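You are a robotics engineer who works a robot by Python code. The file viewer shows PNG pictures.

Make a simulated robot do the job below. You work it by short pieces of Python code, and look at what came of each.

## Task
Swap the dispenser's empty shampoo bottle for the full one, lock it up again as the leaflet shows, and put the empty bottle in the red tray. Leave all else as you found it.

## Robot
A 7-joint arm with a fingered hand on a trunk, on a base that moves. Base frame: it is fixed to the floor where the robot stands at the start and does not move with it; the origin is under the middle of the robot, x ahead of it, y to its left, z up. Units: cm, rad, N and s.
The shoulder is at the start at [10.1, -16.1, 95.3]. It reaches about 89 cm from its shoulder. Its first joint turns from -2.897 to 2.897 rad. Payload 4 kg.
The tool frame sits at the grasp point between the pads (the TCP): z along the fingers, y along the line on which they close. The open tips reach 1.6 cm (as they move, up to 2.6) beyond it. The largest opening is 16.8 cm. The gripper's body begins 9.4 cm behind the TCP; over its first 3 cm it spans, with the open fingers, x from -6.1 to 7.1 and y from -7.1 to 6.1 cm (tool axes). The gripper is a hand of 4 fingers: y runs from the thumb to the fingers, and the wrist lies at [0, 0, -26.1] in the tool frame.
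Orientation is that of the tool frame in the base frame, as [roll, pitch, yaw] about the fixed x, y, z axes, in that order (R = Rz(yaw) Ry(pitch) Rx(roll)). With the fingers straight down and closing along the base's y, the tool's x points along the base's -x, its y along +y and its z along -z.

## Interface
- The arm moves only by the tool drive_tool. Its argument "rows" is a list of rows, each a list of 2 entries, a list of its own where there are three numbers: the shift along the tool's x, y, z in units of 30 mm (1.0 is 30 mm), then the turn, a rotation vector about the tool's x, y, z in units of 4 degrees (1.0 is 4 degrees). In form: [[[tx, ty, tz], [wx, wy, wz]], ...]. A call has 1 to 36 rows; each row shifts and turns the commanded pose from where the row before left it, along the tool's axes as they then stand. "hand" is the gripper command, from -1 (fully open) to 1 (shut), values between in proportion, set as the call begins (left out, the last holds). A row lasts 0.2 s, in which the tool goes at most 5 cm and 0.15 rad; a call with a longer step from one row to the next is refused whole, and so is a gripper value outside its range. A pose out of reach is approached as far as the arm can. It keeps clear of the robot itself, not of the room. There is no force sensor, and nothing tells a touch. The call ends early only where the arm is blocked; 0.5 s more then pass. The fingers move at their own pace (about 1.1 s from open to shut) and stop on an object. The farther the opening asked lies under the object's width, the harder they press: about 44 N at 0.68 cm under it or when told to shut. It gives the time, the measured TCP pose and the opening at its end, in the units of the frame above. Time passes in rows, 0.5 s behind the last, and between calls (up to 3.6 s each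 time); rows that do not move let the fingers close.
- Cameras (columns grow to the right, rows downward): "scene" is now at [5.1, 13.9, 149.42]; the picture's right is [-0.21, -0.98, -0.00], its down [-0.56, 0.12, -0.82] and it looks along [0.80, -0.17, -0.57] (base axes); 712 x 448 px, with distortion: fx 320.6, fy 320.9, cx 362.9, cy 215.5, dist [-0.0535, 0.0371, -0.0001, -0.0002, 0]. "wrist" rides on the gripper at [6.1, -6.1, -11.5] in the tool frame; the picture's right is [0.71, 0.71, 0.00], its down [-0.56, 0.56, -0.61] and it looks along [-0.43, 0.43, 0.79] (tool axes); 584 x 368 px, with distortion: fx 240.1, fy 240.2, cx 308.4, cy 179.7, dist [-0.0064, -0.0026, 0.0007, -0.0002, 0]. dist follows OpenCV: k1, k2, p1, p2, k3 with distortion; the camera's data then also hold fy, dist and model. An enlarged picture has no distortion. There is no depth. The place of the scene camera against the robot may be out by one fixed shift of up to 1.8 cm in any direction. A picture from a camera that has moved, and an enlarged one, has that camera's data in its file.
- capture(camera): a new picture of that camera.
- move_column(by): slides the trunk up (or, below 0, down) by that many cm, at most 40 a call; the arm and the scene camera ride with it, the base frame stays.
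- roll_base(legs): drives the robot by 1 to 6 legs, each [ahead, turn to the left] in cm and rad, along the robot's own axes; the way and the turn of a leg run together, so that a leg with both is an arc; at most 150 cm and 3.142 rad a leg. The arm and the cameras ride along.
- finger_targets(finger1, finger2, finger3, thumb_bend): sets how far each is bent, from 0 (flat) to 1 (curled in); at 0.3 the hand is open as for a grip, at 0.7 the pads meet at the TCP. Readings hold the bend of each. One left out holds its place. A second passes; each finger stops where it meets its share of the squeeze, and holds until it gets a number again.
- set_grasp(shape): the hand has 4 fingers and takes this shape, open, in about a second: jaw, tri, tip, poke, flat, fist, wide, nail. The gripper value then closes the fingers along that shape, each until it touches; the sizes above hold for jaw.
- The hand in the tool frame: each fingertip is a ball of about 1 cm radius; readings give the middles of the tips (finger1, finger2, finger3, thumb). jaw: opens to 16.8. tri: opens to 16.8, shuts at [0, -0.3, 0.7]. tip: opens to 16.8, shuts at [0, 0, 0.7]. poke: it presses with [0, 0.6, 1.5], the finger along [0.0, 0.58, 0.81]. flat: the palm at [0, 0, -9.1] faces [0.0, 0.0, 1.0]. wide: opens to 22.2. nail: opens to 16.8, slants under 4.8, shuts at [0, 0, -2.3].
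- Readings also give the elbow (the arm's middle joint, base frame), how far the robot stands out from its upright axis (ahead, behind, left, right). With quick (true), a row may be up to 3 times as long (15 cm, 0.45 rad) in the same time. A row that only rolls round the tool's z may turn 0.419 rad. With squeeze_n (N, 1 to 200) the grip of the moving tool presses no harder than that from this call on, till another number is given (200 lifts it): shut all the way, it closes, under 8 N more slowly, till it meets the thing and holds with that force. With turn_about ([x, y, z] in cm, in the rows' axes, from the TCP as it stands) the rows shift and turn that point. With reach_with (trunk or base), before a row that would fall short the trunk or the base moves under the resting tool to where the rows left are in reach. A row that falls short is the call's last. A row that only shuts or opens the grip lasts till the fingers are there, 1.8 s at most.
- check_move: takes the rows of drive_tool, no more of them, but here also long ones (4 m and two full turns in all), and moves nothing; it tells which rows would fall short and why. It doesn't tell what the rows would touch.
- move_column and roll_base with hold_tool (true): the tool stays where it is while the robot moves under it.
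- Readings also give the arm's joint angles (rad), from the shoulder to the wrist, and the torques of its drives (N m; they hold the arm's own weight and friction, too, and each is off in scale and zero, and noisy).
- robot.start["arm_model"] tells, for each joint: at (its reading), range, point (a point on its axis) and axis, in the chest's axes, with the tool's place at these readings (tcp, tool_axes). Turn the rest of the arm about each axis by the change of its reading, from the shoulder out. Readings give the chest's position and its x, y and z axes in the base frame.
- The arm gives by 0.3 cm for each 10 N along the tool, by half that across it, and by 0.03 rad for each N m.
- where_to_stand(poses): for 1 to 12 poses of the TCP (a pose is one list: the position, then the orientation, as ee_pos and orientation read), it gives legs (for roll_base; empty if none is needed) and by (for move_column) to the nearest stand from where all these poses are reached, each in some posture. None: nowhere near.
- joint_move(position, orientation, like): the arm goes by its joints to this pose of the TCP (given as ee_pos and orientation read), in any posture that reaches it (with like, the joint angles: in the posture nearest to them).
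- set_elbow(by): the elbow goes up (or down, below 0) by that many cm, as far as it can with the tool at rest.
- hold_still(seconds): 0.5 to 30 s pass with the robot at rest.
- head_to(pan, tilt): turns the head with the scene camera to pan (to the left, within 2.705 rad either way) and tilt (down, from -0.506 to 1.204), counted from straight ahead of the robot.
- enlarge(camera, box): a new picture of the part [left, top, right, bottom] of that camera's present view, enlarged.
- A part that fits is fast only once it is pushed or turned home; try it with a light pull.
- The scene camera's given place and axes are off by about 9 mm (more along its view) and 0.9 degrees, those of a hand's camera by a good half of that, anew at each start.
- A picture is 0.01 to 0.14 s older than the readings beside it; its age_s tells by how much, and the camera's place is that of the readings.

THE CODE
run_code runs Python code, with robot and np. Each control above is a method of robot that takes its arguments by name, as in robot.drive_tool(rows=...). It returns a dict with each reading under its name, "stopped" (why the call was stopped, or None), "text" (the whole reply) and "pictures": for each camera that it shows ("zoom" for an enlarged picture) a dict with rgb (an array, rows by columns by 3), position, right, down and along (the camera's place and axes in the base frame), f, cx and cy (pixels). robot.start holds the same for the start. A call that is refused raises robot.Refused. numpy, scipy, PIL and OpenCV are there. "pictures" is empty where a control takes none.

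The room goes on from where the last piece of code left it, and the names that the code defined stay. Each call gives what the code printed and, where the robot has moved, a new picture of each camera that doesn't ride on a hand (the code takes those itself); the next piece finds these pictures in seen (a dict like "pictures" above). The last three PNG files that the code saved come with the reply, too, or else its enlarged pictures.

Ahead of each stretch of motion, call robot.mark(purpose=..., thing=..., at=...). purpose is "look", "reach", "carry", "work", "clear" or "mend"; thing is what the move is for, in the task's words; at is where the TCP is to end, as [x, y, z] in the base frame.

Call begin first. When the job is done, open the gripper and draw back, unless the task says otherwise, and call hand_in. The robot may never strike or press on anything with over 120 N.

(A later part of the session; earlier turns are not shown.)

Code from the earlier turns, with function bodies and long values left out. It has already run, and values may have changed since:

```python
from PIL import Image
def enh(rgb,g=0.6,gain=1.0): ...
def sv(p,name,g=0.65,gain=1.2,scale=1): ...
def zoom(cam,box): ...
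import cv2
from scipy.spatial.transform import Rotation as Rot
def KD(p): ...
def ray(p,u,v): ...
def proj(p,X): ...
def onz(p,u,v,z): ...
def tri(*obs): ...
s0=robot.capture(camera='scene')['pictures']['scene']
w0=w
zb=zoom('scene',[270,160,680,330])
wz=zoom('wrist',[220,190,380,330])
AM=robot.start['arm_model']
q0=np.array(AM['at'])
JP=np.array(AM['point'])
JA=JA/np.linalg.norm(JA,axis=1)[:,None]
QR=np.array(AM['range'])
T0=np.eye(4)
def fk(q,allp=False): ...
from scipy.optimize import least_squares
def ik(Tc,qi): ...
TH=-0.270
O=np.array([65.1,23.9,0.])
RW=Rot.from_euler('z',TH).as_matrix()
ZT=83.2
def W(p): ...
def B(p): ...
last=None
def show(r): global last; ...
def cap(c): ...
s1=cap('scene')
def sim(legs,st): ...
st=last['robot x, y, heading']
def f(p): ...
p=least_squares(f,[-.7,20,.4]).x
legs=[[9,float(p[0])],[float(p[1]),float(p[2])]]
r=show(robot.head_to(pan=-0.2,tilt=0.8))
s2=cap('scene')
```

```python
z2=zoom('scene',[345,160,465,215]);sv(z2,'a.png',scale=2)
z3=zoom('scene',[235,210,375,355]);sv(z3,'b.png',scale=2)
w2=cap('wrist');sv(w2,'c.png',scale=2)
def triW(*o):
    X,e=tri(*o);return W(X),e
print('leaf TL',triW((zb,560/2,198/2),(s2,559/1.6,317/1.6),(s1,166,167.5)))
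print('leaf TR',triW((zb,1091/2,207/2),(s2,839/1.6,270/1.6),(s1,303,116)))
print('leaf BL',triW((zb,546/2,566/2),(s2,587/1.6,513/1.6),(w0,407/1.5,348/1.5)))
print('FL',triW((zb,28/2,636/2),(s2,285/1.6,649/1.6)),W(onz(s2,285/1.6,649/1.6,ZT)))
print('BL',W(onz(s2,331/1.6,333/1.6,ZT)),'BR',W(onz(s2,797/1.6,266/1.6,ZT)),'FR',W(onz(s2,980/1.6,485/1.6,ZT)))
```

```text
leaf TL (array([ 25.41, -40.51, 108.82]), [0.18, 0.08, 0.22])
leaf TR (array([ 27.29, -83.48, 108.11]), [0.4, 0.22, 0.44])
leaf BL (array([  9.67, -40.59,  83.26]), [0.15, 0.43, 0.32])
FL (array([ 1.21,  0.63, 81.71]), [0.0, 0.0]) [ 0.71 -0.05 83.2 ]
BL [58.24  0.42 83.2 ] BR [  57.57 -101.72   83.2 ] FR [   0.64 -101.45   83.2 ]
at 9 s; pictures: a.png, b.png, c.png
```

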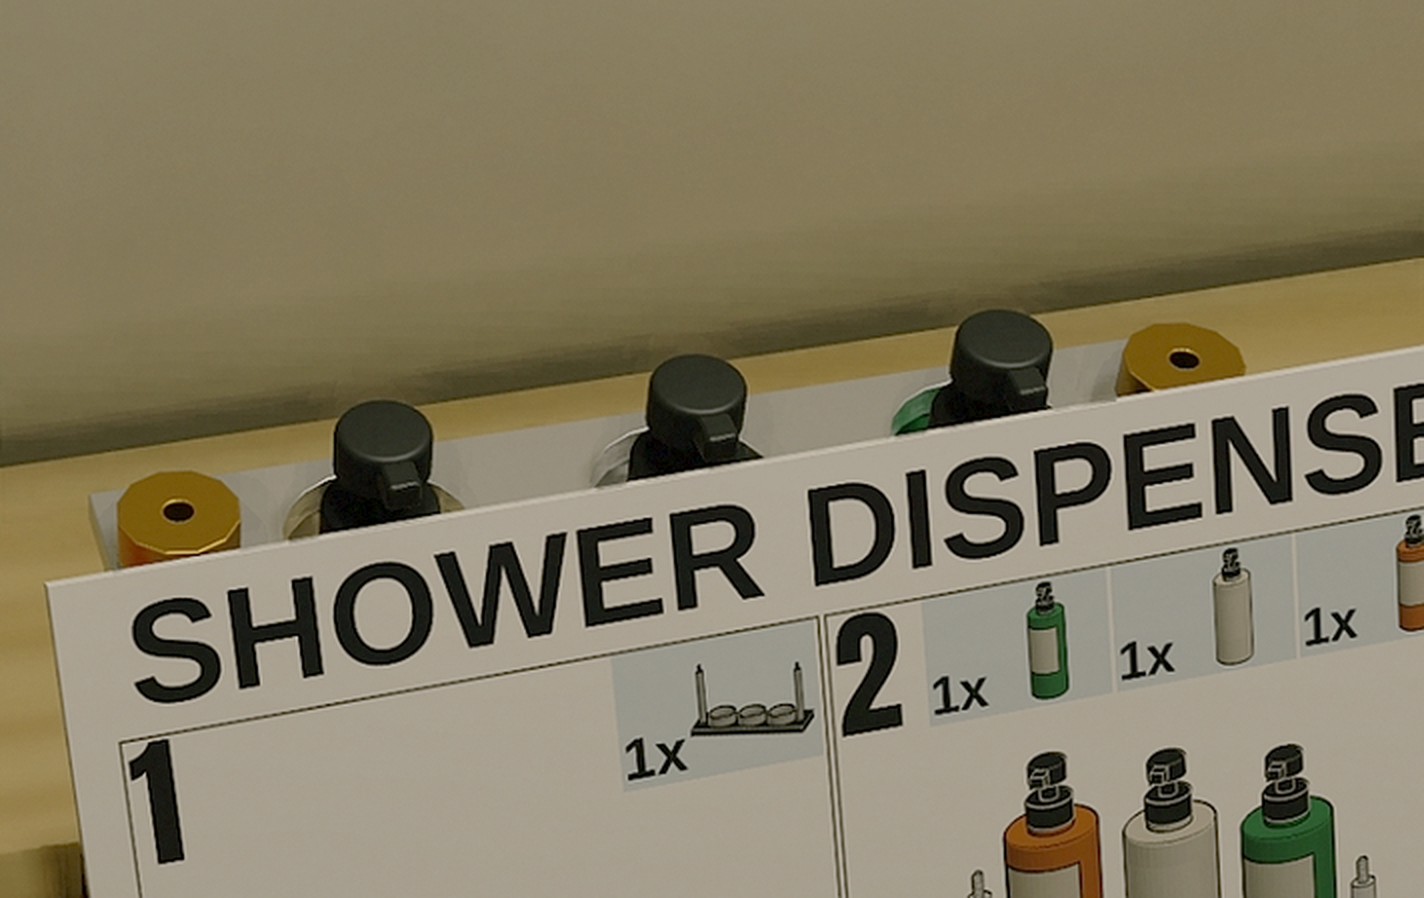

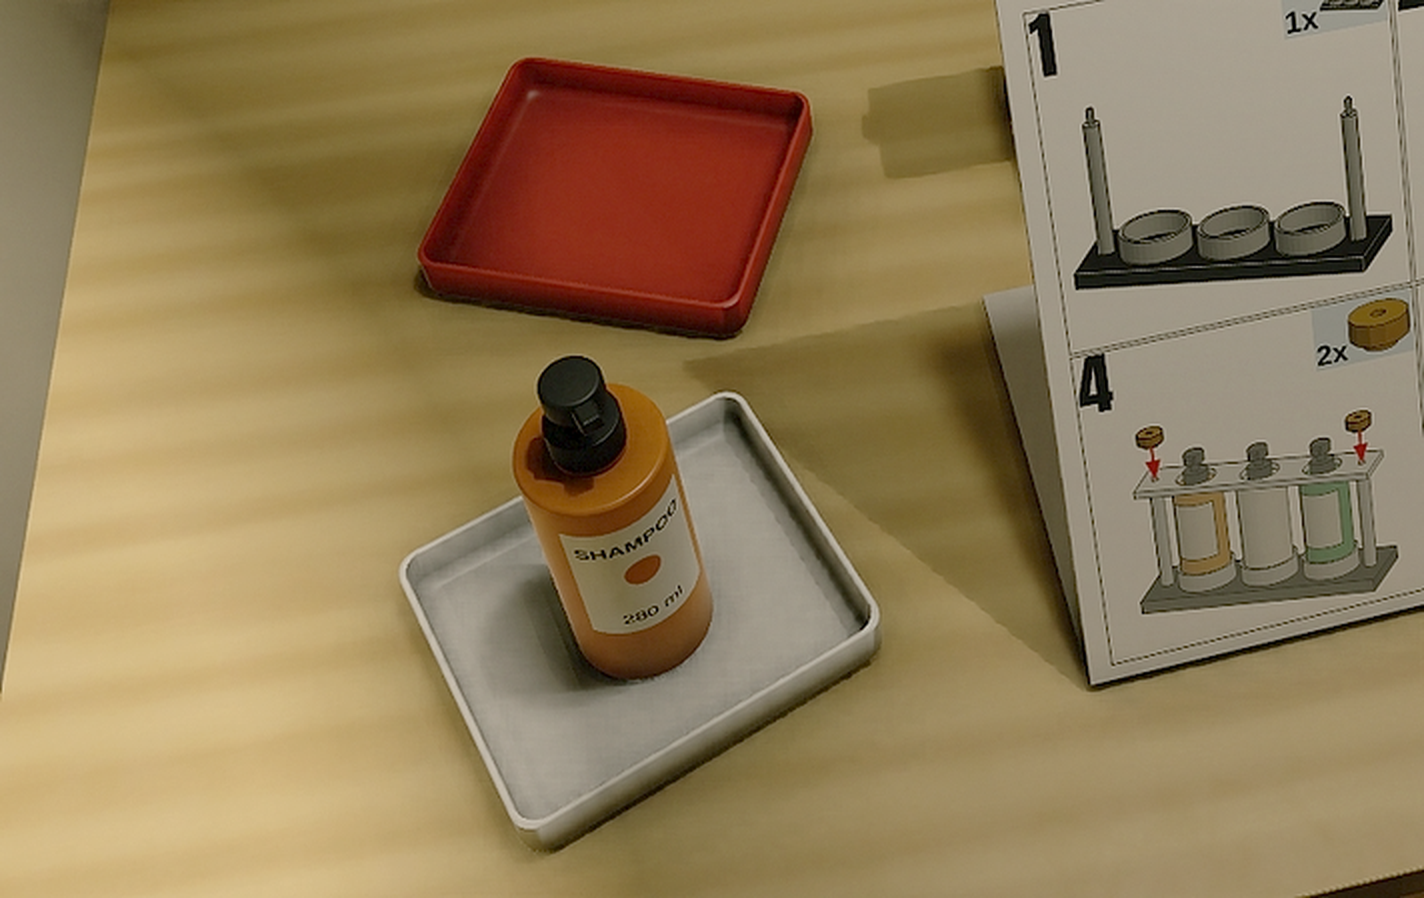

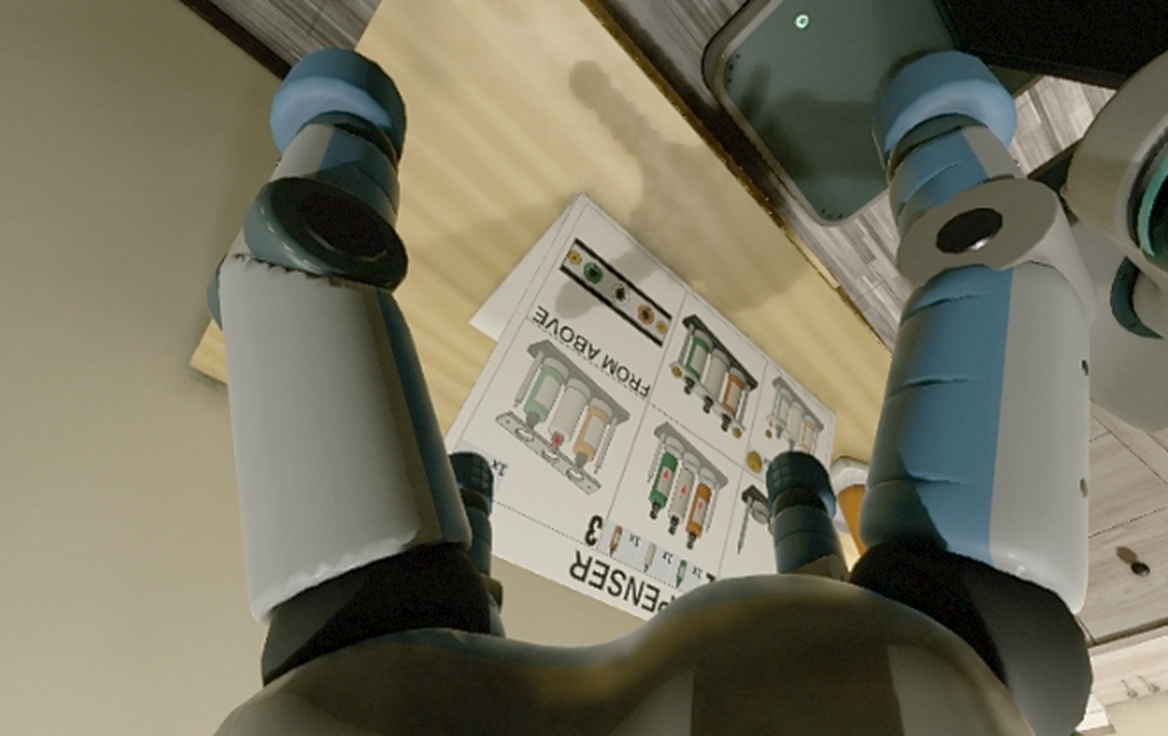

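```python
z4=zoom('scene',[260,260,325,325]);sv(z4,'a.png',scale=2)
print('full top',triW((zb,353/2,350/2),(z3,571/2,380/2)))
print('dot',triW((zb,361/2,452/2),(z3,644/2,569/2),(wz,400/1.5,438/1.5)))
for z in (98,99,100,101,102):
    print(z,[W(onz(z2,u/2,v/2,z))[:2] for u,v in [(179,510),(1183,358),(383,430),(697,383),(1002,338)]])
print('red',[W(onz(z3,u/2,v/2,85.3))[:2] for u,v in [(522,57),(812,92),(738,310),(418,262)]])
print('white',[W(onz(z3,u/2,v/2,85.3))[:2] for u,v in [(398,565),(735,390),(883,620),(525,832)]])
print('foot',W(onz(z3,984/2,297/2,ZT)))
print('base of disp (z 84.8)',W(onz(zb,543/2,343/2,84.8)),W(onz(zb,550/2,400/2,ZT)))
```

```text
full top (array([ 16.78, -24.14,  99.21]), [0.07, 0.07])
dot (array([ 13.73, -25.04,  91.09]), [0.13, 0.24, 0.29])
98 [array([ 38.38, -45.59]), array([ 38.38, -69.59]), array([ 40.02, -50.73]), array([ 40.03, -58.25]), array([ 40.01, -65.74])]
99 [array([ 37.29, -45.36]), array([ 37.29, -68.93]), array([ 38.9 , -50.41]), array([ 38.9 , -57.79]), array([ 38.89, -65.15])]
100 [array([ 36.19, -45.12]), array([ 36.19, -68.27]), array([ 37.78, -50.08]), array([ 37.78, -57.33]), array([ 37.76, -64.56])]
101 [array([ 35.1 , -44.89]), array([ 35.1 , -67.61]), array([ 36.65, -49.75]), array([ 36.66, -56.87]), array([ 36.64, -63.96])]
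102 [array([ 34.  , -44.65]), array([ 34.01, -66.95]), array([ 35.53, -49.43]), array([ 35.53, -56.41]), array([ 35.52, -63.37])]
red [array([ 46.35, -20.75]), array([ 40.94, -34.2 ]), array([ 28.93, -29.4 ]), array([ 34.66, -15.88])]
white [array([ 19.66, -15.19]), array([ 24.85, -28.84]), array([ 13.19, -33.26]), array([  7.99, -19.69])]
foot [ 28.79 -40.15  83.2 ]
base of disp (z 84.8) [ 39.88 -43.28  84.8 ] [ 32.24 -43.33  83.2 ]
at 9 s; pictures: a.png
```

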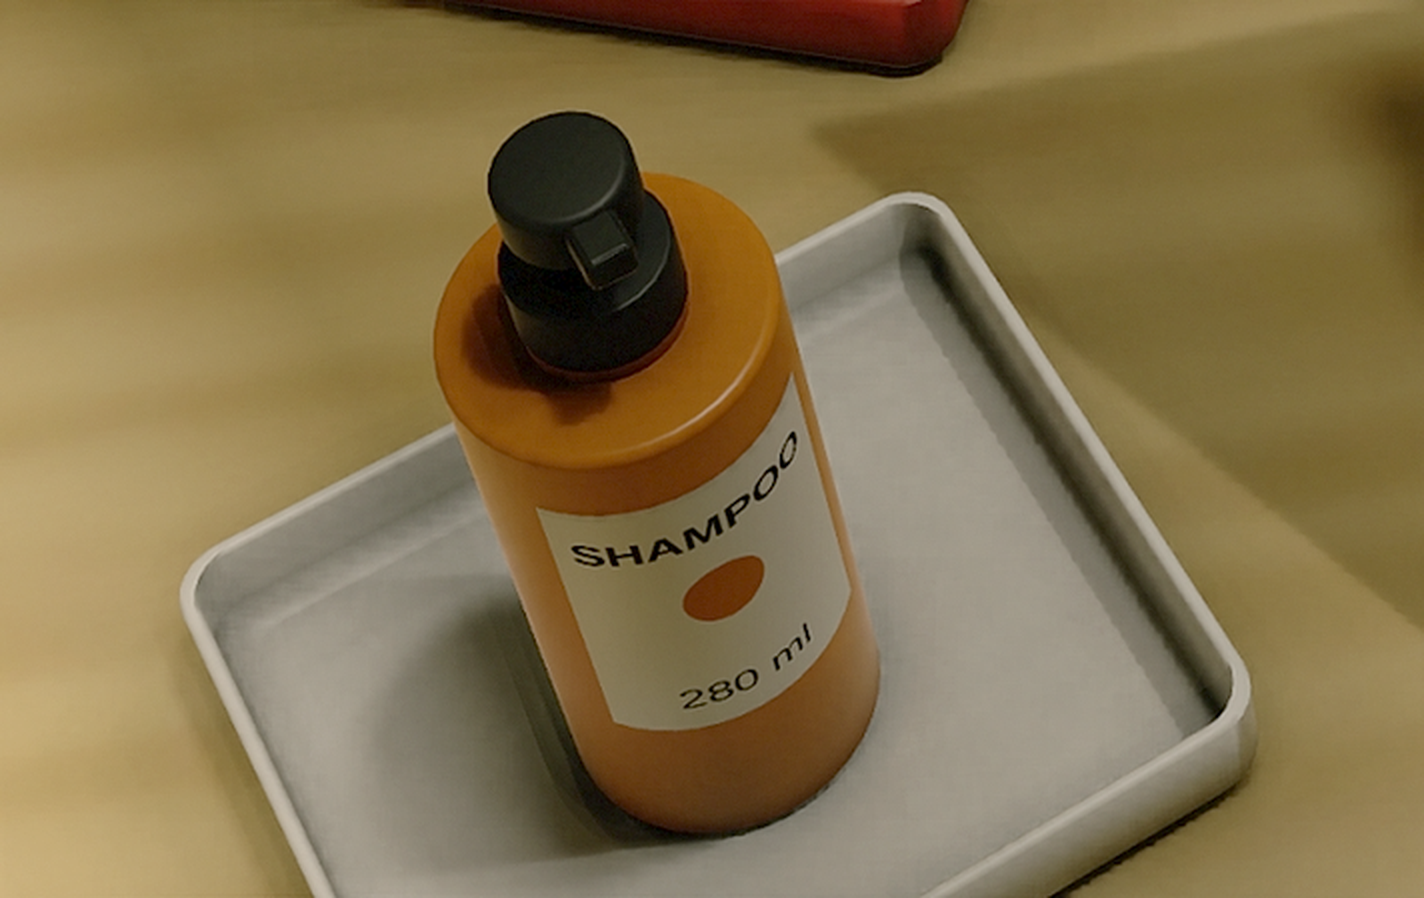

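```python
robot.mark(purpose='reach',thing='right nut',at=B([36.2,-68.3,104]).tolist())
r=show(robot.set_grasp(shape='tip'));print(r['bend'],r['fingertips'])
sv(zoom('scene',[540,90,712,290]),'a.png',scale=2);sv(cap('wrist'),'b.png',scale=1.5)
```

```text
t 9.5 stop None W [  4.93 -82.97 114.14] ori [3.141, 0.0, 2.849] w 16.78 q [1.32, -0.46, -0.0, 1.58, -0.74, 1.57, -1.7] chest [25.92, -13.54, 110.49]
[0.09, 0.3, 0.09, 0.3] [[12.05, 0.05, -0.85], [-0.04, 9.32, 0.76], [-11.96, 0.01, -0.94], [0.06, -9.28, 0.71]]
at 10 s; pictures: scene, a.png, b.png
```

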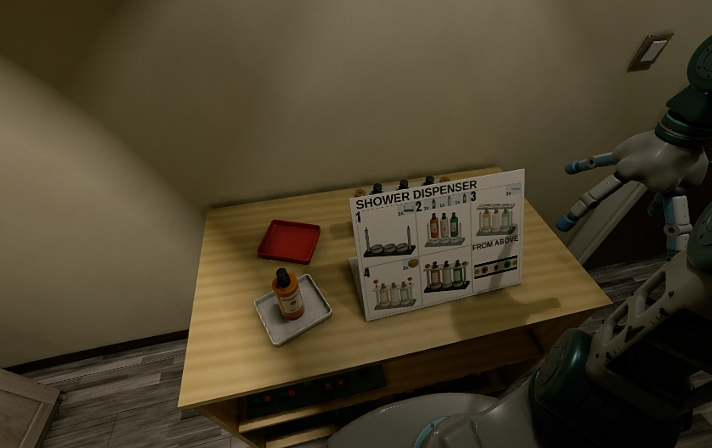

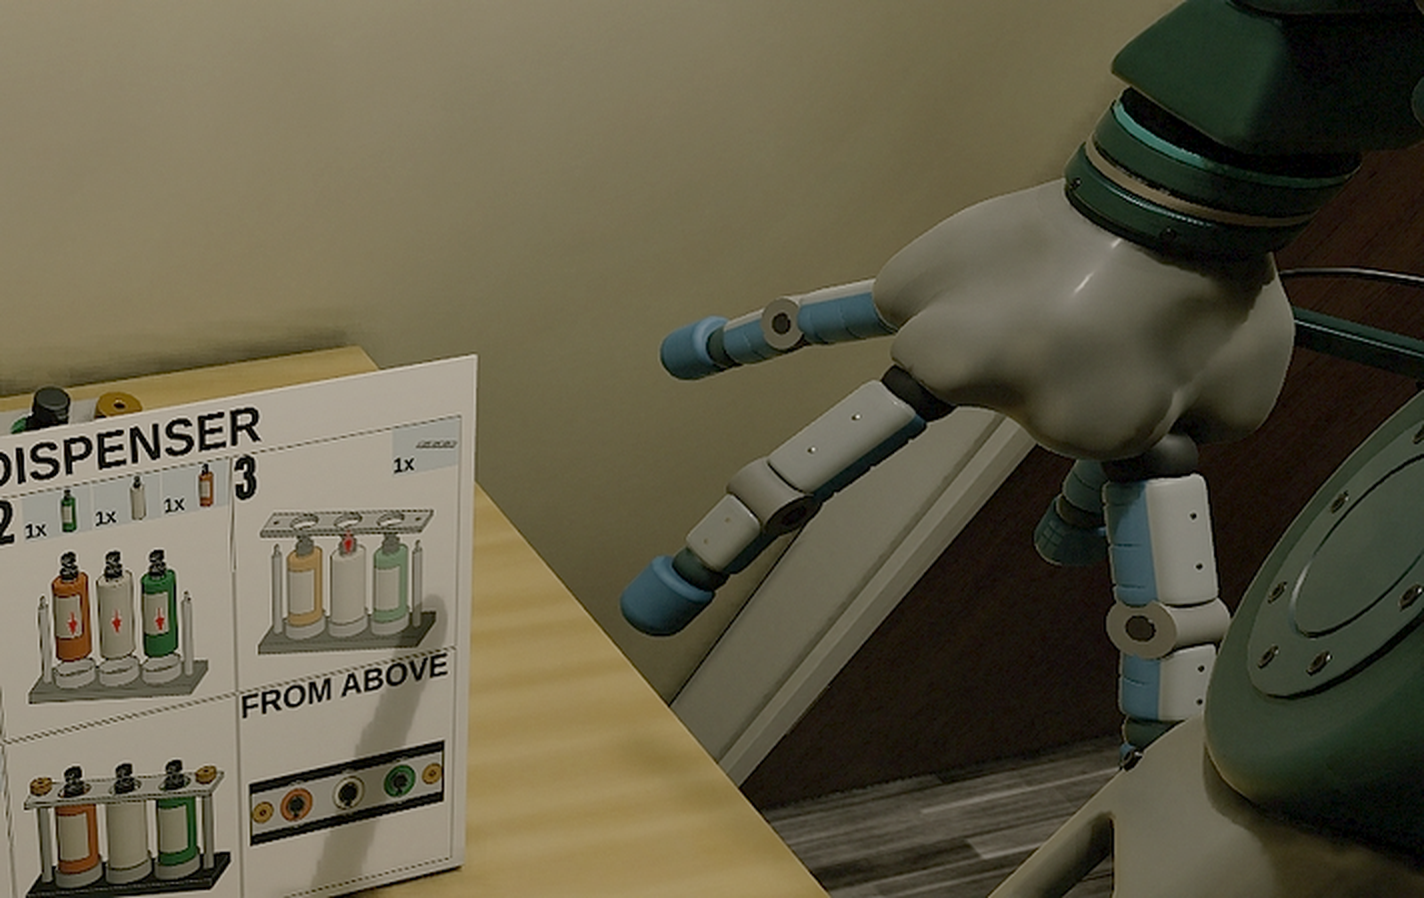

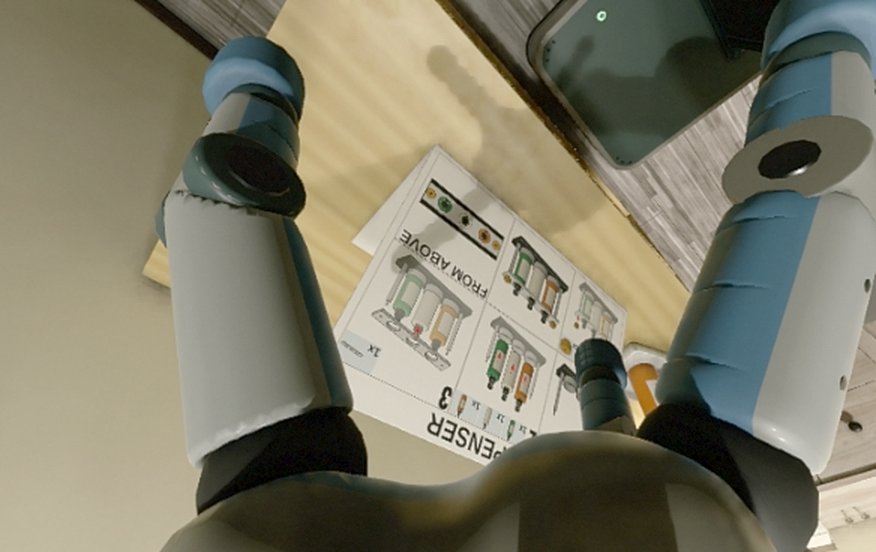

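```python
def Rof(r): return Rot.from_euler('xyz',r['orientation']).as_matrix()
def Rpsi(psi):
    a=np.radians(psi);y=np.array([np.cos(a),np.sin(a),0]);z=np.array([0,0,-1.]);return RW@np.stack([np.cross(y,z),y,z],1)
def psi_of(R):
    y=RW.T@R[:,1];return np.degrees(np.arctan2(y[1],y[0]))
def tilt_of(R): return np.degrees((RW.T@R[:,2])[:2])
def show(r):
    global last
    last=r;R=Rof(r)
    print('t',r['time'],'stop',r['stopped'],'W',W(r['ee_pos']),'psi %.2f'%psi_of(R),'tilt',tilt_of(R),'w',r['gripper_width'],'q',np.round(r['joint angles'],2).tolist(),'chz',r['chest position'][2])
    return r
def rows_from(poses,p,R):
    rows=[]
    for p2,R2 in poses:
        rows.append([(R.T@(p2-p)/3).tolist(),(np.degrees(Rot.from_matrix(R.T@R2).as_rotvec())/4).tolist()]);p,R=p2,R2
    return rows
def plan(wps,v=3.0,wdeg=7.5,rnd=2.0,start=None,ease=True):
    # wps: [X,Y,Z,psi] in table frame; flowing path with rounded corners
    r=last
    p=np.array(r['ee_pos'],float);R=Rof(r)
    if start is not None: p,R=start
    ps=psi_of(R); ps+=360*round((PSI[0]-ps)/360)
    Rres=Rot.from_matrix(R@Rpsi(ps).T).as_rotvec()
    P=np.array([np.r_[W(p),ps]]+[np.array(w_,float) for w_ in wps])
    d=np.diff(P,axis=0);L=np.maximum(np.linalg.norm(d[:,:3],axis=1)/v,np.abs(d[:,3])/wdeg)+1e-6
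    pts=[P[0]]
    for i in range(1,len(P)-1):
        la=np.linalg.norm(d[i-1,:3])+1e-9;lb=np.linalg.norm(d[i,:3])+1e-9
        a=P[i]-d[i-1]*min(.45,rnd/la);b=P[i]+d[i]*min(.45,rnd/lb)
        for t in np.linspace(0,1,9): pts.append((1-t)**2*a+2*t*(1-t)*P[i]+t*t*b)
    pts.append(P[-1]);pts=np.array(pts);d=np.diff(pts,axis=0)
    s=np.r_[0,np.cumsum(np.maximum(np.linalg.norm(d[:,:3],axis=1)/v,np.abs(d[:,3])/wdeg)+1e-9)]
    n=int(np.ceil(s[-1]))
    if ease and n>=2:
        st_=np.r_[.5,np.ones(n-1),.5] if n<4 else np.r_[.5,np.ones(n-1),.6,.3]
    else: st_=np.ones(max(n,1))
    ss=np.cumsum(st_)/st_.sum()*s[-1]
    Q=np.stack([np.interp(ss,s,pts[:,k]) for k in range(4)],1)
    poses=[(B(q[:3]),Rot.from_rotvec(Rres*(1-t/s[-1])).as_matrix()@Rpsi(q[3])) for q,t in zip(Q,ss)]
    return rows_from(poses,p,R),poses
PSI=[88.5]
CMD=[None]
def go(wps,hand=None,sq=None,chk=False,fromcmd=True,**k):
    rows,poses=plan(wps,start=CMD[0] if fromcmd else None,**k)
    if chk:
        print(len(rows),robot.check_move(rows=rows[:36])['text']);return
    for i in range(0,len(rows),36):
        kw={}
        if hand is not None and i==0: kw['hand']=hand
        if sq is not None and i==0: kw['squeeze_n']=sq
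        r=show(robot.drive_tool(rows=rows[i:i+36],**kw))
        if r['stopped']: print(r['text']);CMD[0]=None;PSI[0]=wps[-1][3];return r
    CMD[0]=poses[-1];PSI[0]=wps[-1][3]
    return r
def fing(a,b,c=None,d=None):
    c=a if c is None else c; d=b if d is None else d
    kw={k:v for k,v in dict(finger1=a,finger2=b,finger3=c,thumb_bend=d).items() if v is not None}
    r=show(robot.finger_targets(**kw));print(r['bend'],r['fingertips']);return r
fing(0.37,0.58)
go([[22,-77,114,45],[36.2,-68.3,113,0]],chk=True)
go([[22,-77,114,45],[36.2,-68.3,113,0],[36.2,-68.3,101,-50]],chk=True)
sv(zoom('scene',[540,90,712,290]),'a.png',scale=2);sv(cap('wrist'),'b.png',scale=1.5)
```

```text
t 10.8 stop None W [  4.93 -82.97 114.13] psi 88.71 tilt [0.   0.03] w 7.72 q [1.32, -0.46, -0.0, 1.58, -0.74, 1.57, -1.7] chz 110.49
[0.34, 0.54, 0.34, 0.57] [[8.46, 0.03, 0.69], [0.02, 4.33, 1.04], [-8.53, 0.0, 0.64], [0.05, -3.72, 0.64]]
15 every row is in reach
fingertips at the last pose, as now bent (base frame): [[84.1, -43.5, 112.4], [86.0, -52.7, 112.1], [79.6, -59.7, 112.4], [78.3, -50.6, 112.4]]
21 every row is in reach
fingertips at the last pose, as now bent (base frame): [[89.5, -48.1, 100.4], [83.6, -55.5, 100.1], [74.2, -55.1, 100.4], [80.3, -48.2, 100.4]]
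at 11 s; pictures: scene, a.png, b.png
```

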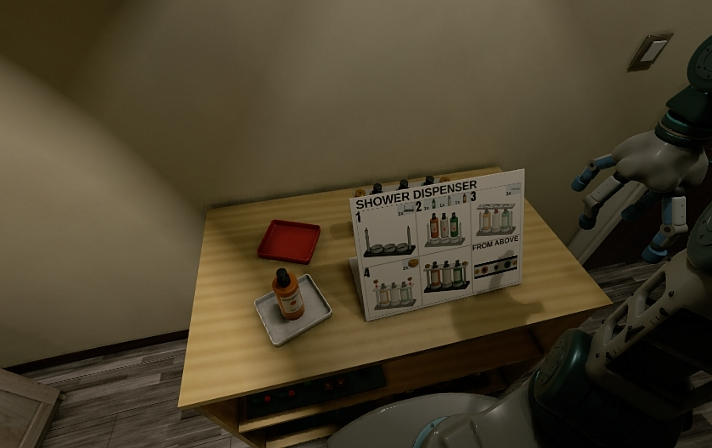

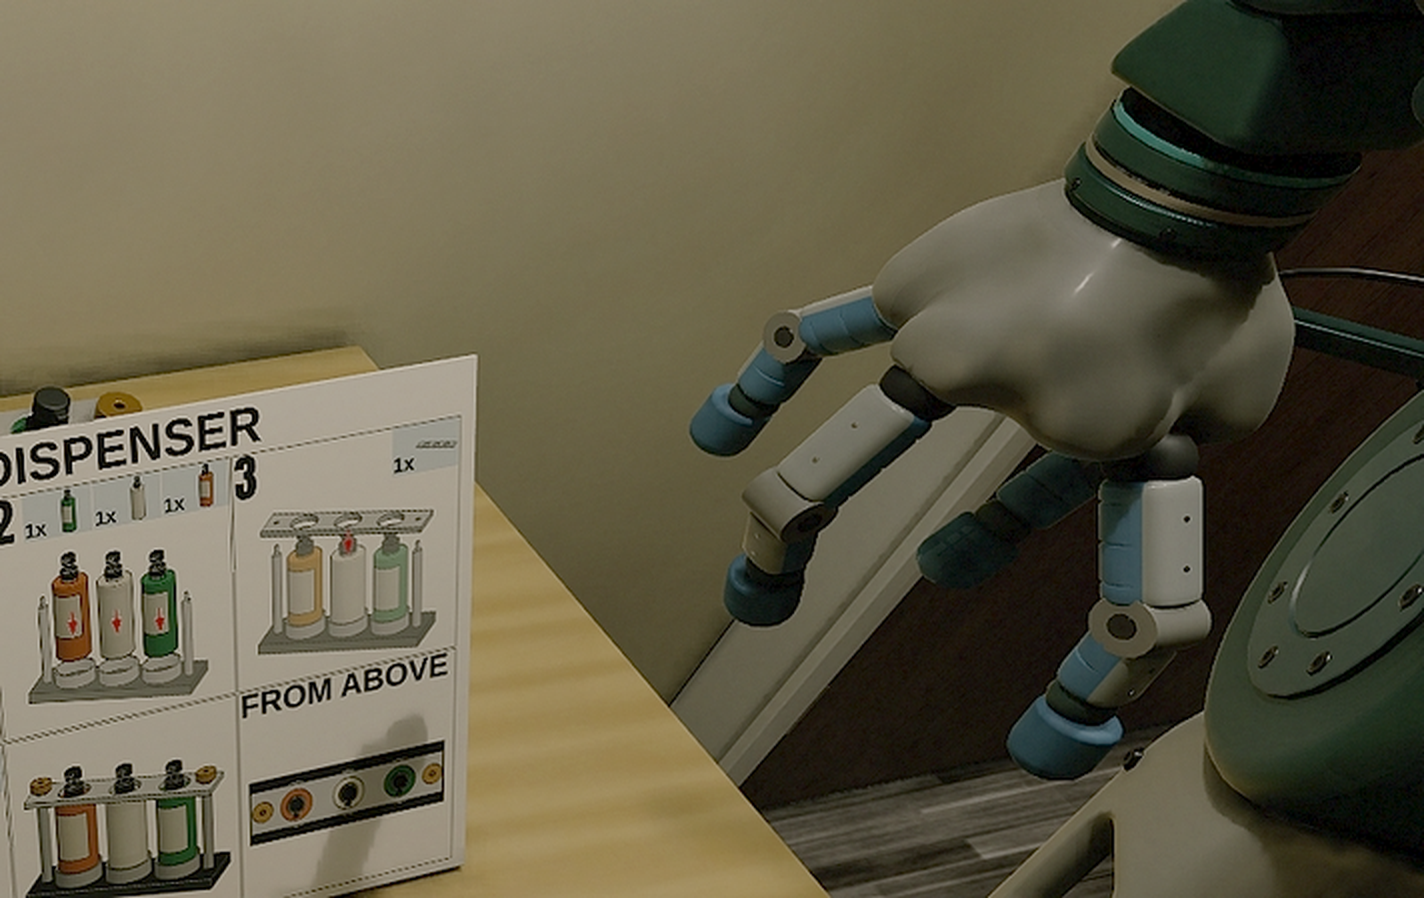

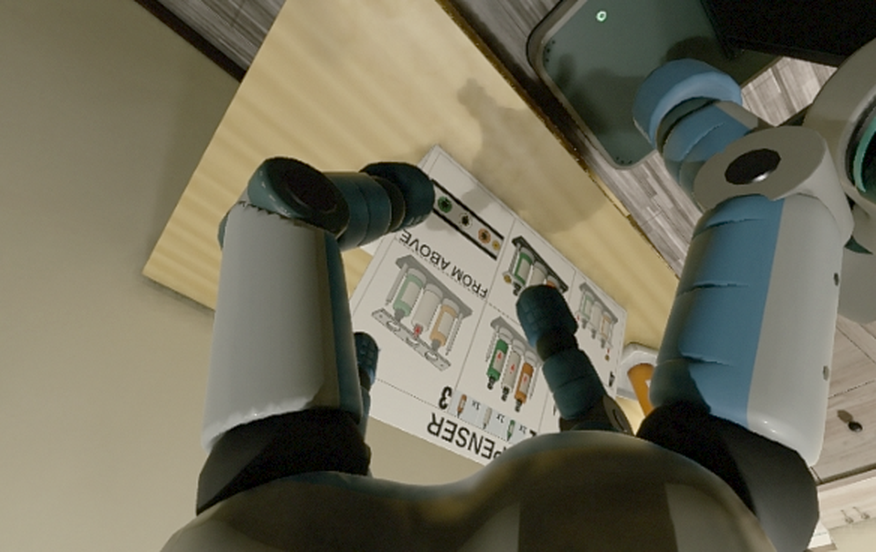

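```python
r=go([[22,-77,114,45],[36.2,-68.3,112.5,0]]);print(r['bend'],r['fingertips'],W(r['elbow']))
VIEWS=[]
def wshot(name='a.png',scale=2):
    w=cap('wrist');w['R']=Rof(last);w['p']=np.array(last['ee_pos']);VIEWS.append(w);sv(w,name,scale=scale);return w
wA=wshot()
```

```text
t 14.4 stop None W [ 36.27 -68.2  112.51] psi 0.07 tilt [-0.21  0.11] w 7.23 q [0.35, -0.03, 0.6, 0.8, 0.01, 1.75, -0.36] chz 110.62
[0.37, 0.57, 0.37, 0.57] [[7.89, -0.01, 0.72], [0.07, 3.73, 0.7], [-7.94, -0.06, 0.64], [0.05, -3.72, 0.64]] [ 10.19 -58.48 129.75]
at 14 s; pictures: scene, a.png
```

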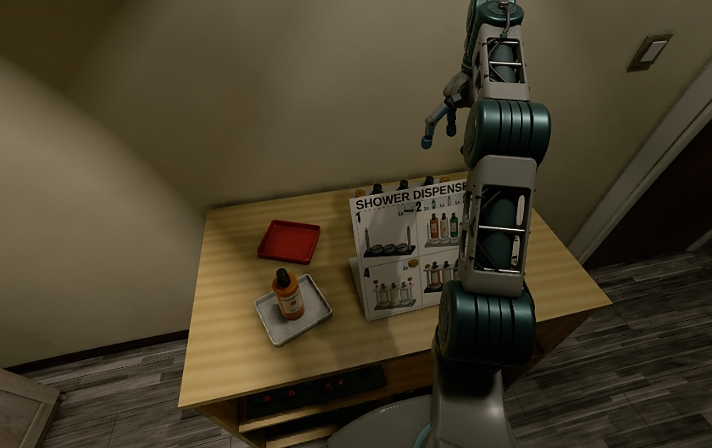

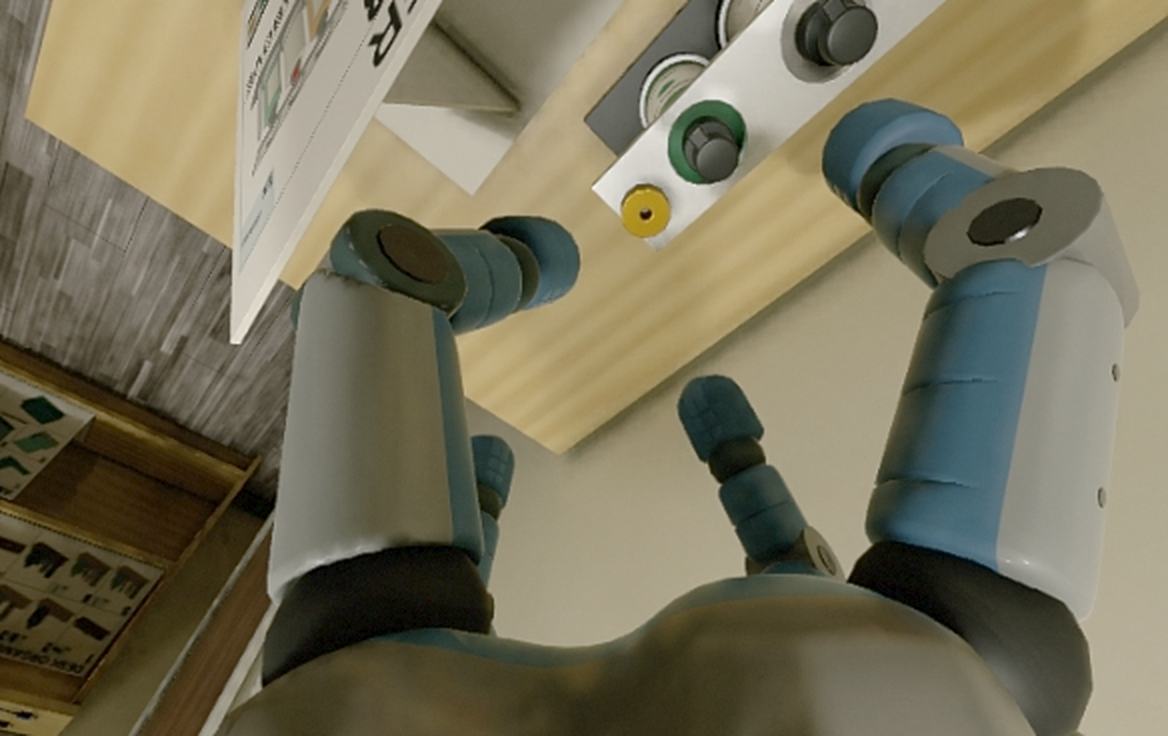

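```python
def wz_(box,name=None,scale=2):
    z=zoom('wrist',box);z['R']=Rof(last);z['p']=np.array(last['ee_pos'])
    if name: sv(z,name,scale=scale)
    return z
def wat(Xw,half=45,name=None,scale=2):
    w=cap('wrist');u,v=proj(w,B(Xw))[0]
    hw=half*584/368
    u=np.clip(u,hw,584-hw);v=np.clip(v,half,368-half)
    return wz_([u-hw,v-half,u+hw,v+half],name,scale)
zA=wz_([275,35,425,130],'a.png')
print(zA['rgb'].shape,zA['f'])
print('nut',triW((wA,645/2,212/2),(z2,1183/2,358/2)))
print('pump3',triW((wA,716/2,158/2),(z2,1002/2,338/2)))
print('pump2',triW((wA,851/2,36/2),(z2,697/2,383/2)))
print('leaf TR',triW((zb,1091/2,207/2),(s2,839/1.6,270/1.6),(wA,232/2,343/2)))
for z in (108,108.5,109): print([W(onz(wA,u/2,v/2,z)) for u,v in [(240,344),(443,0)]])
print('foot',W(onz(wA,473/2,195/2,ZT)),W(onz(wA,625/2,0,ZT)),'tableBR',W(onz(wA,562/2,455/2,ZT)))
```

```text
(372, 584, 3) 930.1
nut (array([ 37.61, -68.31,  98.98]), [0.7, 0.7])
pump3 (array([ 37.5 , -63.72, 100.64]), [0.63, 0.63])
pump2 (array([ 37.57, -56.75, 100.67]), [0.52, 0.52])
leaf TR (array([ 26.96, -82.68, 108.07]), [0.42, 0.4, 0.76])
[array([ 27.37, -81.4 , 108.  ]), array([ 27.01, -65.55, 108.  ])]
[array([ 27.46, -80.8 , 108.5 ]), array([ 27.11, -65.44, 108.5 ])]
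[array([ 27.55, -80.2 , 109.  ]), array([ 27.21, -65.33, 109.  ])]
foot [ 31.36 -80.57  83.2 ] [ 30.94 -62.04  83.2 ] tableBR [  58.51 -100.16   83.2 ]
at 14 s; pictures: a.png
```

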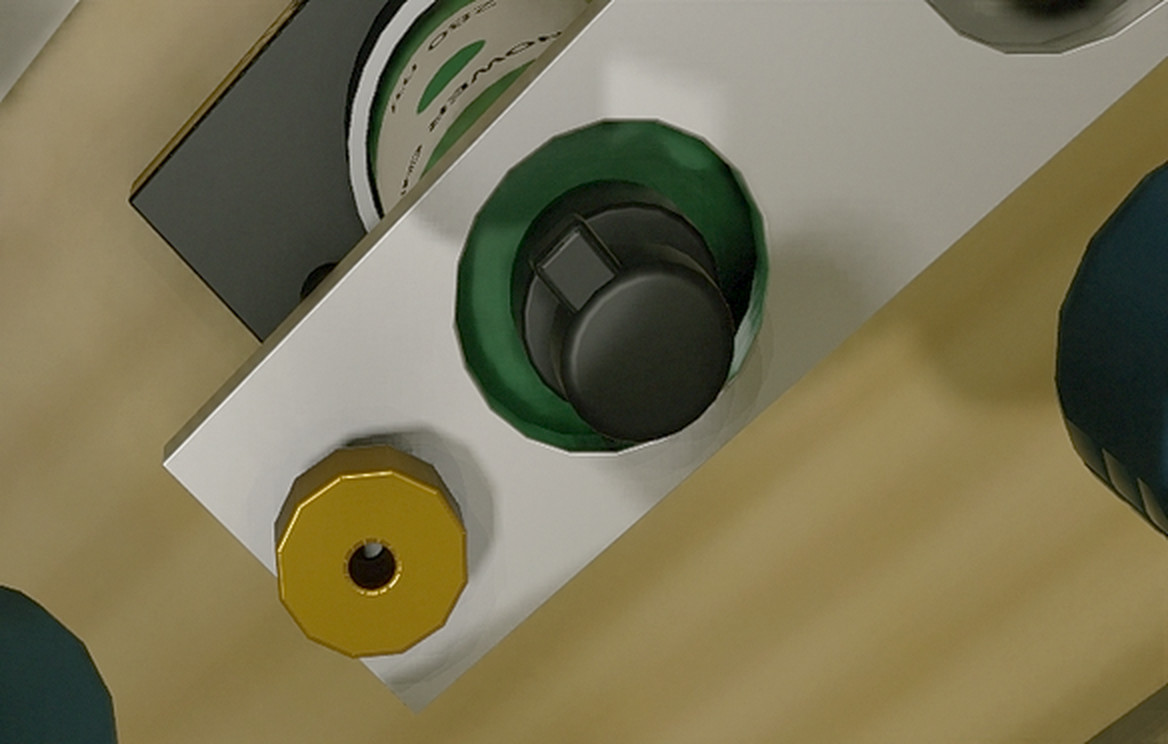

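```python
r=go([[37.5,-67.8,105.5,-50]])
wB=wshot('a.png')
zB=wat([37.6,-66,99],55,'b.png')
```

```text
t 16.7 stop None W [ 37.62 -67.81 105.62] psi -50.29 tilt [0.02 0.06] w 7.23 q [0.31, 0.01, 0.59, 1.06, -0.02, 1.49, 0.55] chz 110.58
at 17 s; pictures: scene, a.png, b.png
```

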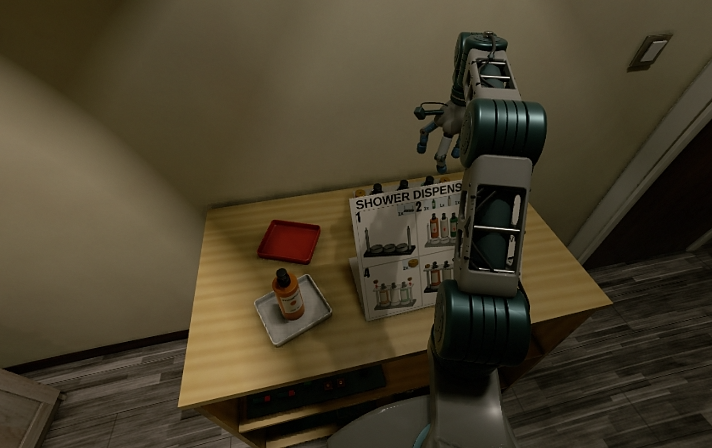

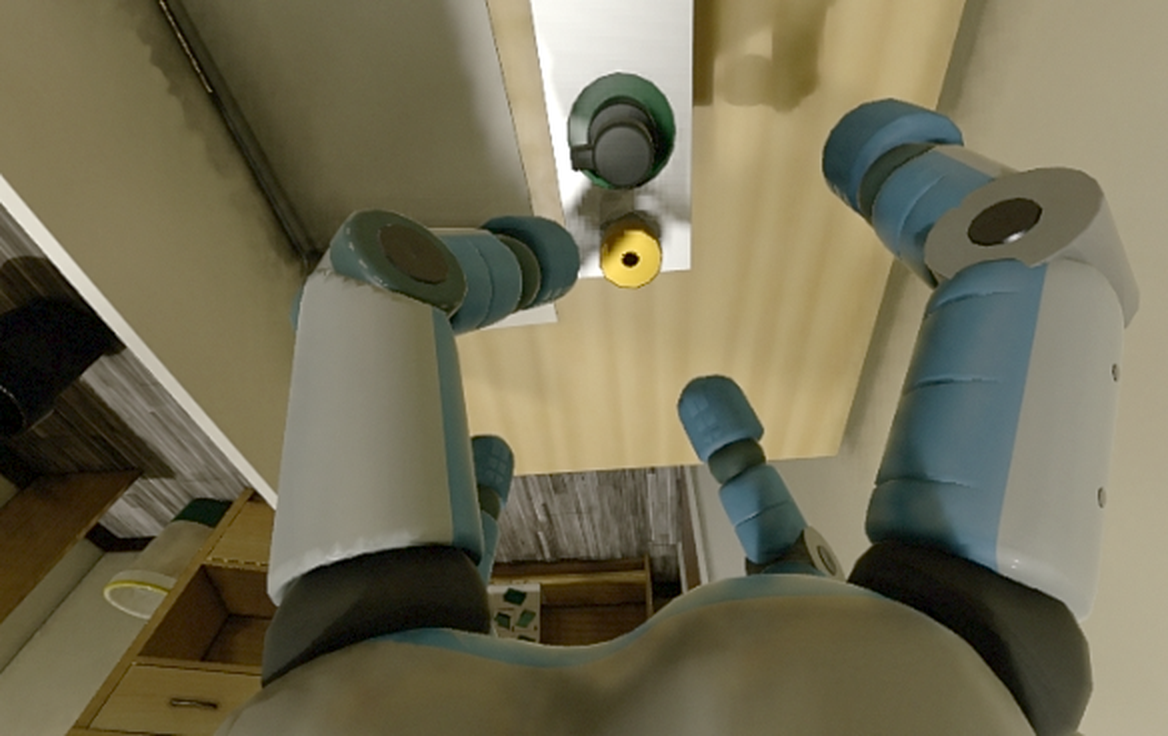

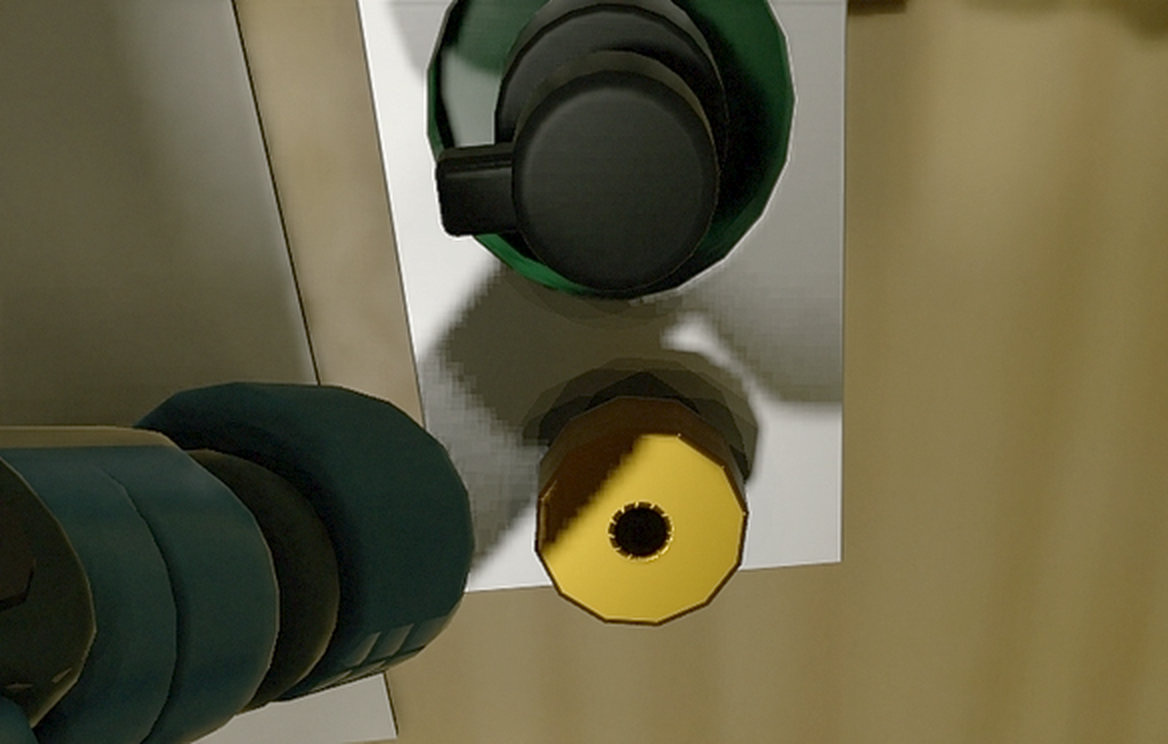

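```python
CP=np.array([6.1,-6.1,-11.5])
# nominal camera axes in tool frame
def camR(p): return np.stack([p['right'],p['down'],p['along']],1)
for v in (wA,wB): print(v['R'].T@(v['position']-v['p']),(v['R'].T@camR(v)).round(4).tolist())
CAL=np.zeros(6)
def corr(p,c=None):
    c=CAL if c is None else c
    Rc=camR(p);R2=Rc@Rot.from_rotvec(np.radians(c[3:])).as_matrix()
    q=dict(p);q['position']=np.array(p['position'])+Rc@c[:3];q['right'],q['down'],q['along']=R2.T
    return q
OBS={
'nutR':[(zA,373/2,567/2),(zB,641/2,531/2)],
'pump3':[(zA,648/2,353/2),(zB,614/2,180/2)],
'plBR':[(zA,417/2,713/2),(zB,841/2,561/2)],
'footR':[(wA,473/2,195/2),(zB,397/2,737/2),(w2,470/2,321/2)],
'tabBR':[(wA,562/2,455/2),(wB,836/2,456/2),(w2,190/2,364/2)],
'leafBR':[(w0,241/2.5,169/2.5),(w2,582/2,194/2)],
}
def angres(p,u,v,X):
    o,d=ray(p,u,v);e=X-o;dist=np.linalg.norm(e);sig=np.hypot(0.04,dist*0.7/p['f'])
    return (e-d*(e@d))/sig
EXTRA=[]
def bundle(c0=None,verbose=True):
    names=list(OBS)
    def f(c):
        res=[c[:3]/0.35,c[3:]/0.35];PT={}
        for n in names:
            ob=[(corr(p,c),u,v) for p,u,v in OBS[n]]
            X,_=tri(*ob);PT[n]=X
            res+= [angres(p,u,v,X) for p,u,v in ob]
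        for e in EXTRA: res.append(np.atleast_1d(e(c,PT)))
        return np.concatenate(res)
    s=least_squares(f,CAL.copy(),diff_step=None,x_scale=0.1,loss='soft_l1',f_scale=2)
    cov=np.linalg.inv(s.jac.T@s.jac)
    if verbose:
        print('cal',s.x,'sd',np.sqrt(np.diag(cov)),'cost',s.cost)
        for n in names:
            X,e=tri(*[(corr(p,s.x),u,v) for p,u,v in OBS[n]]);print(n,W(X),e)
    return s.x
for n in OBS: print(n,triW(*OBS[n]))
c=bundle()
```

```text
[  6.13  -6.11 -11.59] [[0.7074, -0.5583, -0.4333], [0.7068, 0.5579, 0.4349], [-0.001, -0.614, 0.7894]]
[  6.12  -6.17 -11.46] [[0.7076, -0.5567, -0.435], [0.7066, 0.559, 0.4338], [0.0017, -0.6144, 0.789]]
nutR (array([ 38.05, -67.74,  99.38]), [0.12, 0.12])
pump3 (array([ 38.07, -63.35, 100.61]), [0.15, 0.15])
plBR (array([ 40.62, -69.11,  98.  ]), [0.1, 0.1])
footR (array([ 31.05, -80.95,  82.26]), [0.34, 0.47, 0.67])
tabBR (array([  58.57, -101.05,   82.27]), [0.53, 0.39, 0.4])
leafBR (array([ 11.74, -80.94,  81.9 ]), [0.19, 0.19])
cal [-0.52 -0.29 -0.22  0.24  0.1  -0.21] sd [0.13 0.3  0.33 0.3  0.19 0.22] cost 4.101784647131369
nutR [ 37.64 -67.94  98.17] [0.0, 0.0]
pump3 [ 37.65 -63.31  99.43] [0.0, 0.0]
plBR [ 40.39 -69.41  96.57] [0.01, 0.01]
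footR [ 30.66 -81.18  81.8 ] [0.04, 0.02, 0.03]
tabBR [  58.64 -101.49   81.58] [0.26, 0.25, 0.1]
leafBR [ 11.73 -81.6   82.08] [0.05, 0.05]
at 17 s; pictures: none, as the robot has not moved
```

```python
def tipsB(r): return np.array(r['ee_pos'])+np.array(r['fingertips'])@Rof(r).T
def circ(C,rad,n=(0,0,1),N=72):
    n=np.array(n,float);n/=np.linalg.norm(n);a=np.cross(n,[1,0.1,0.2]);a/=np.linalg.norm(a);b=np.cross(n,a)
    t=np.linspace(0,2*np.pi,N+1)[:,None];return C+rad*(a*np.cos(t)+b*np.sin(t))
def draw(p,curves,name,scale=2,usecal=True,g=0.55,gain=1.3,col=(255,0,255)):
    im=np.array(Image.fromarray(enh(p['rgb'],g,gain)).resize((p['rgb'].shape[1]*scale,p['rgb'].shape[0]*scale),Image.LANCZOS))
    q=corr(p) if usecal else p
    for c_ in curves:
        uv=(proj(q,c_)+.5)*scale-.5
        if len(uv)==1: cv2.drawMarker(im,tuple(int(round(x)) for x in uv[0]),(0,255,255),cv2.MARKER_CROSS,10,1)
        else: cv2.polylines(im,[(uv*16).astype(np.int32)],False,col,1,cv2.LINE_AA,4)
    Image.fromarray(im).save(name)
def balls(p,r,rad=1.0): 
    T=tipsB(r);return [circ(t,rad,t-p['position']) for t in T]+[t for t in T]
CAL=c.copy()
sB=zoom('scene',[400,120,490,200]);draw(sB,balls(sB,last),'a.png',usecal=False)
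zF=wz_([215,35,500,260]);draw(zF,balls(zF,last),'b.png')
draw(w0,balls(w0,robot.start),'c.png',scale=3)
```

```text
at 17 s; pictures: a.png, b.png, c.png
```

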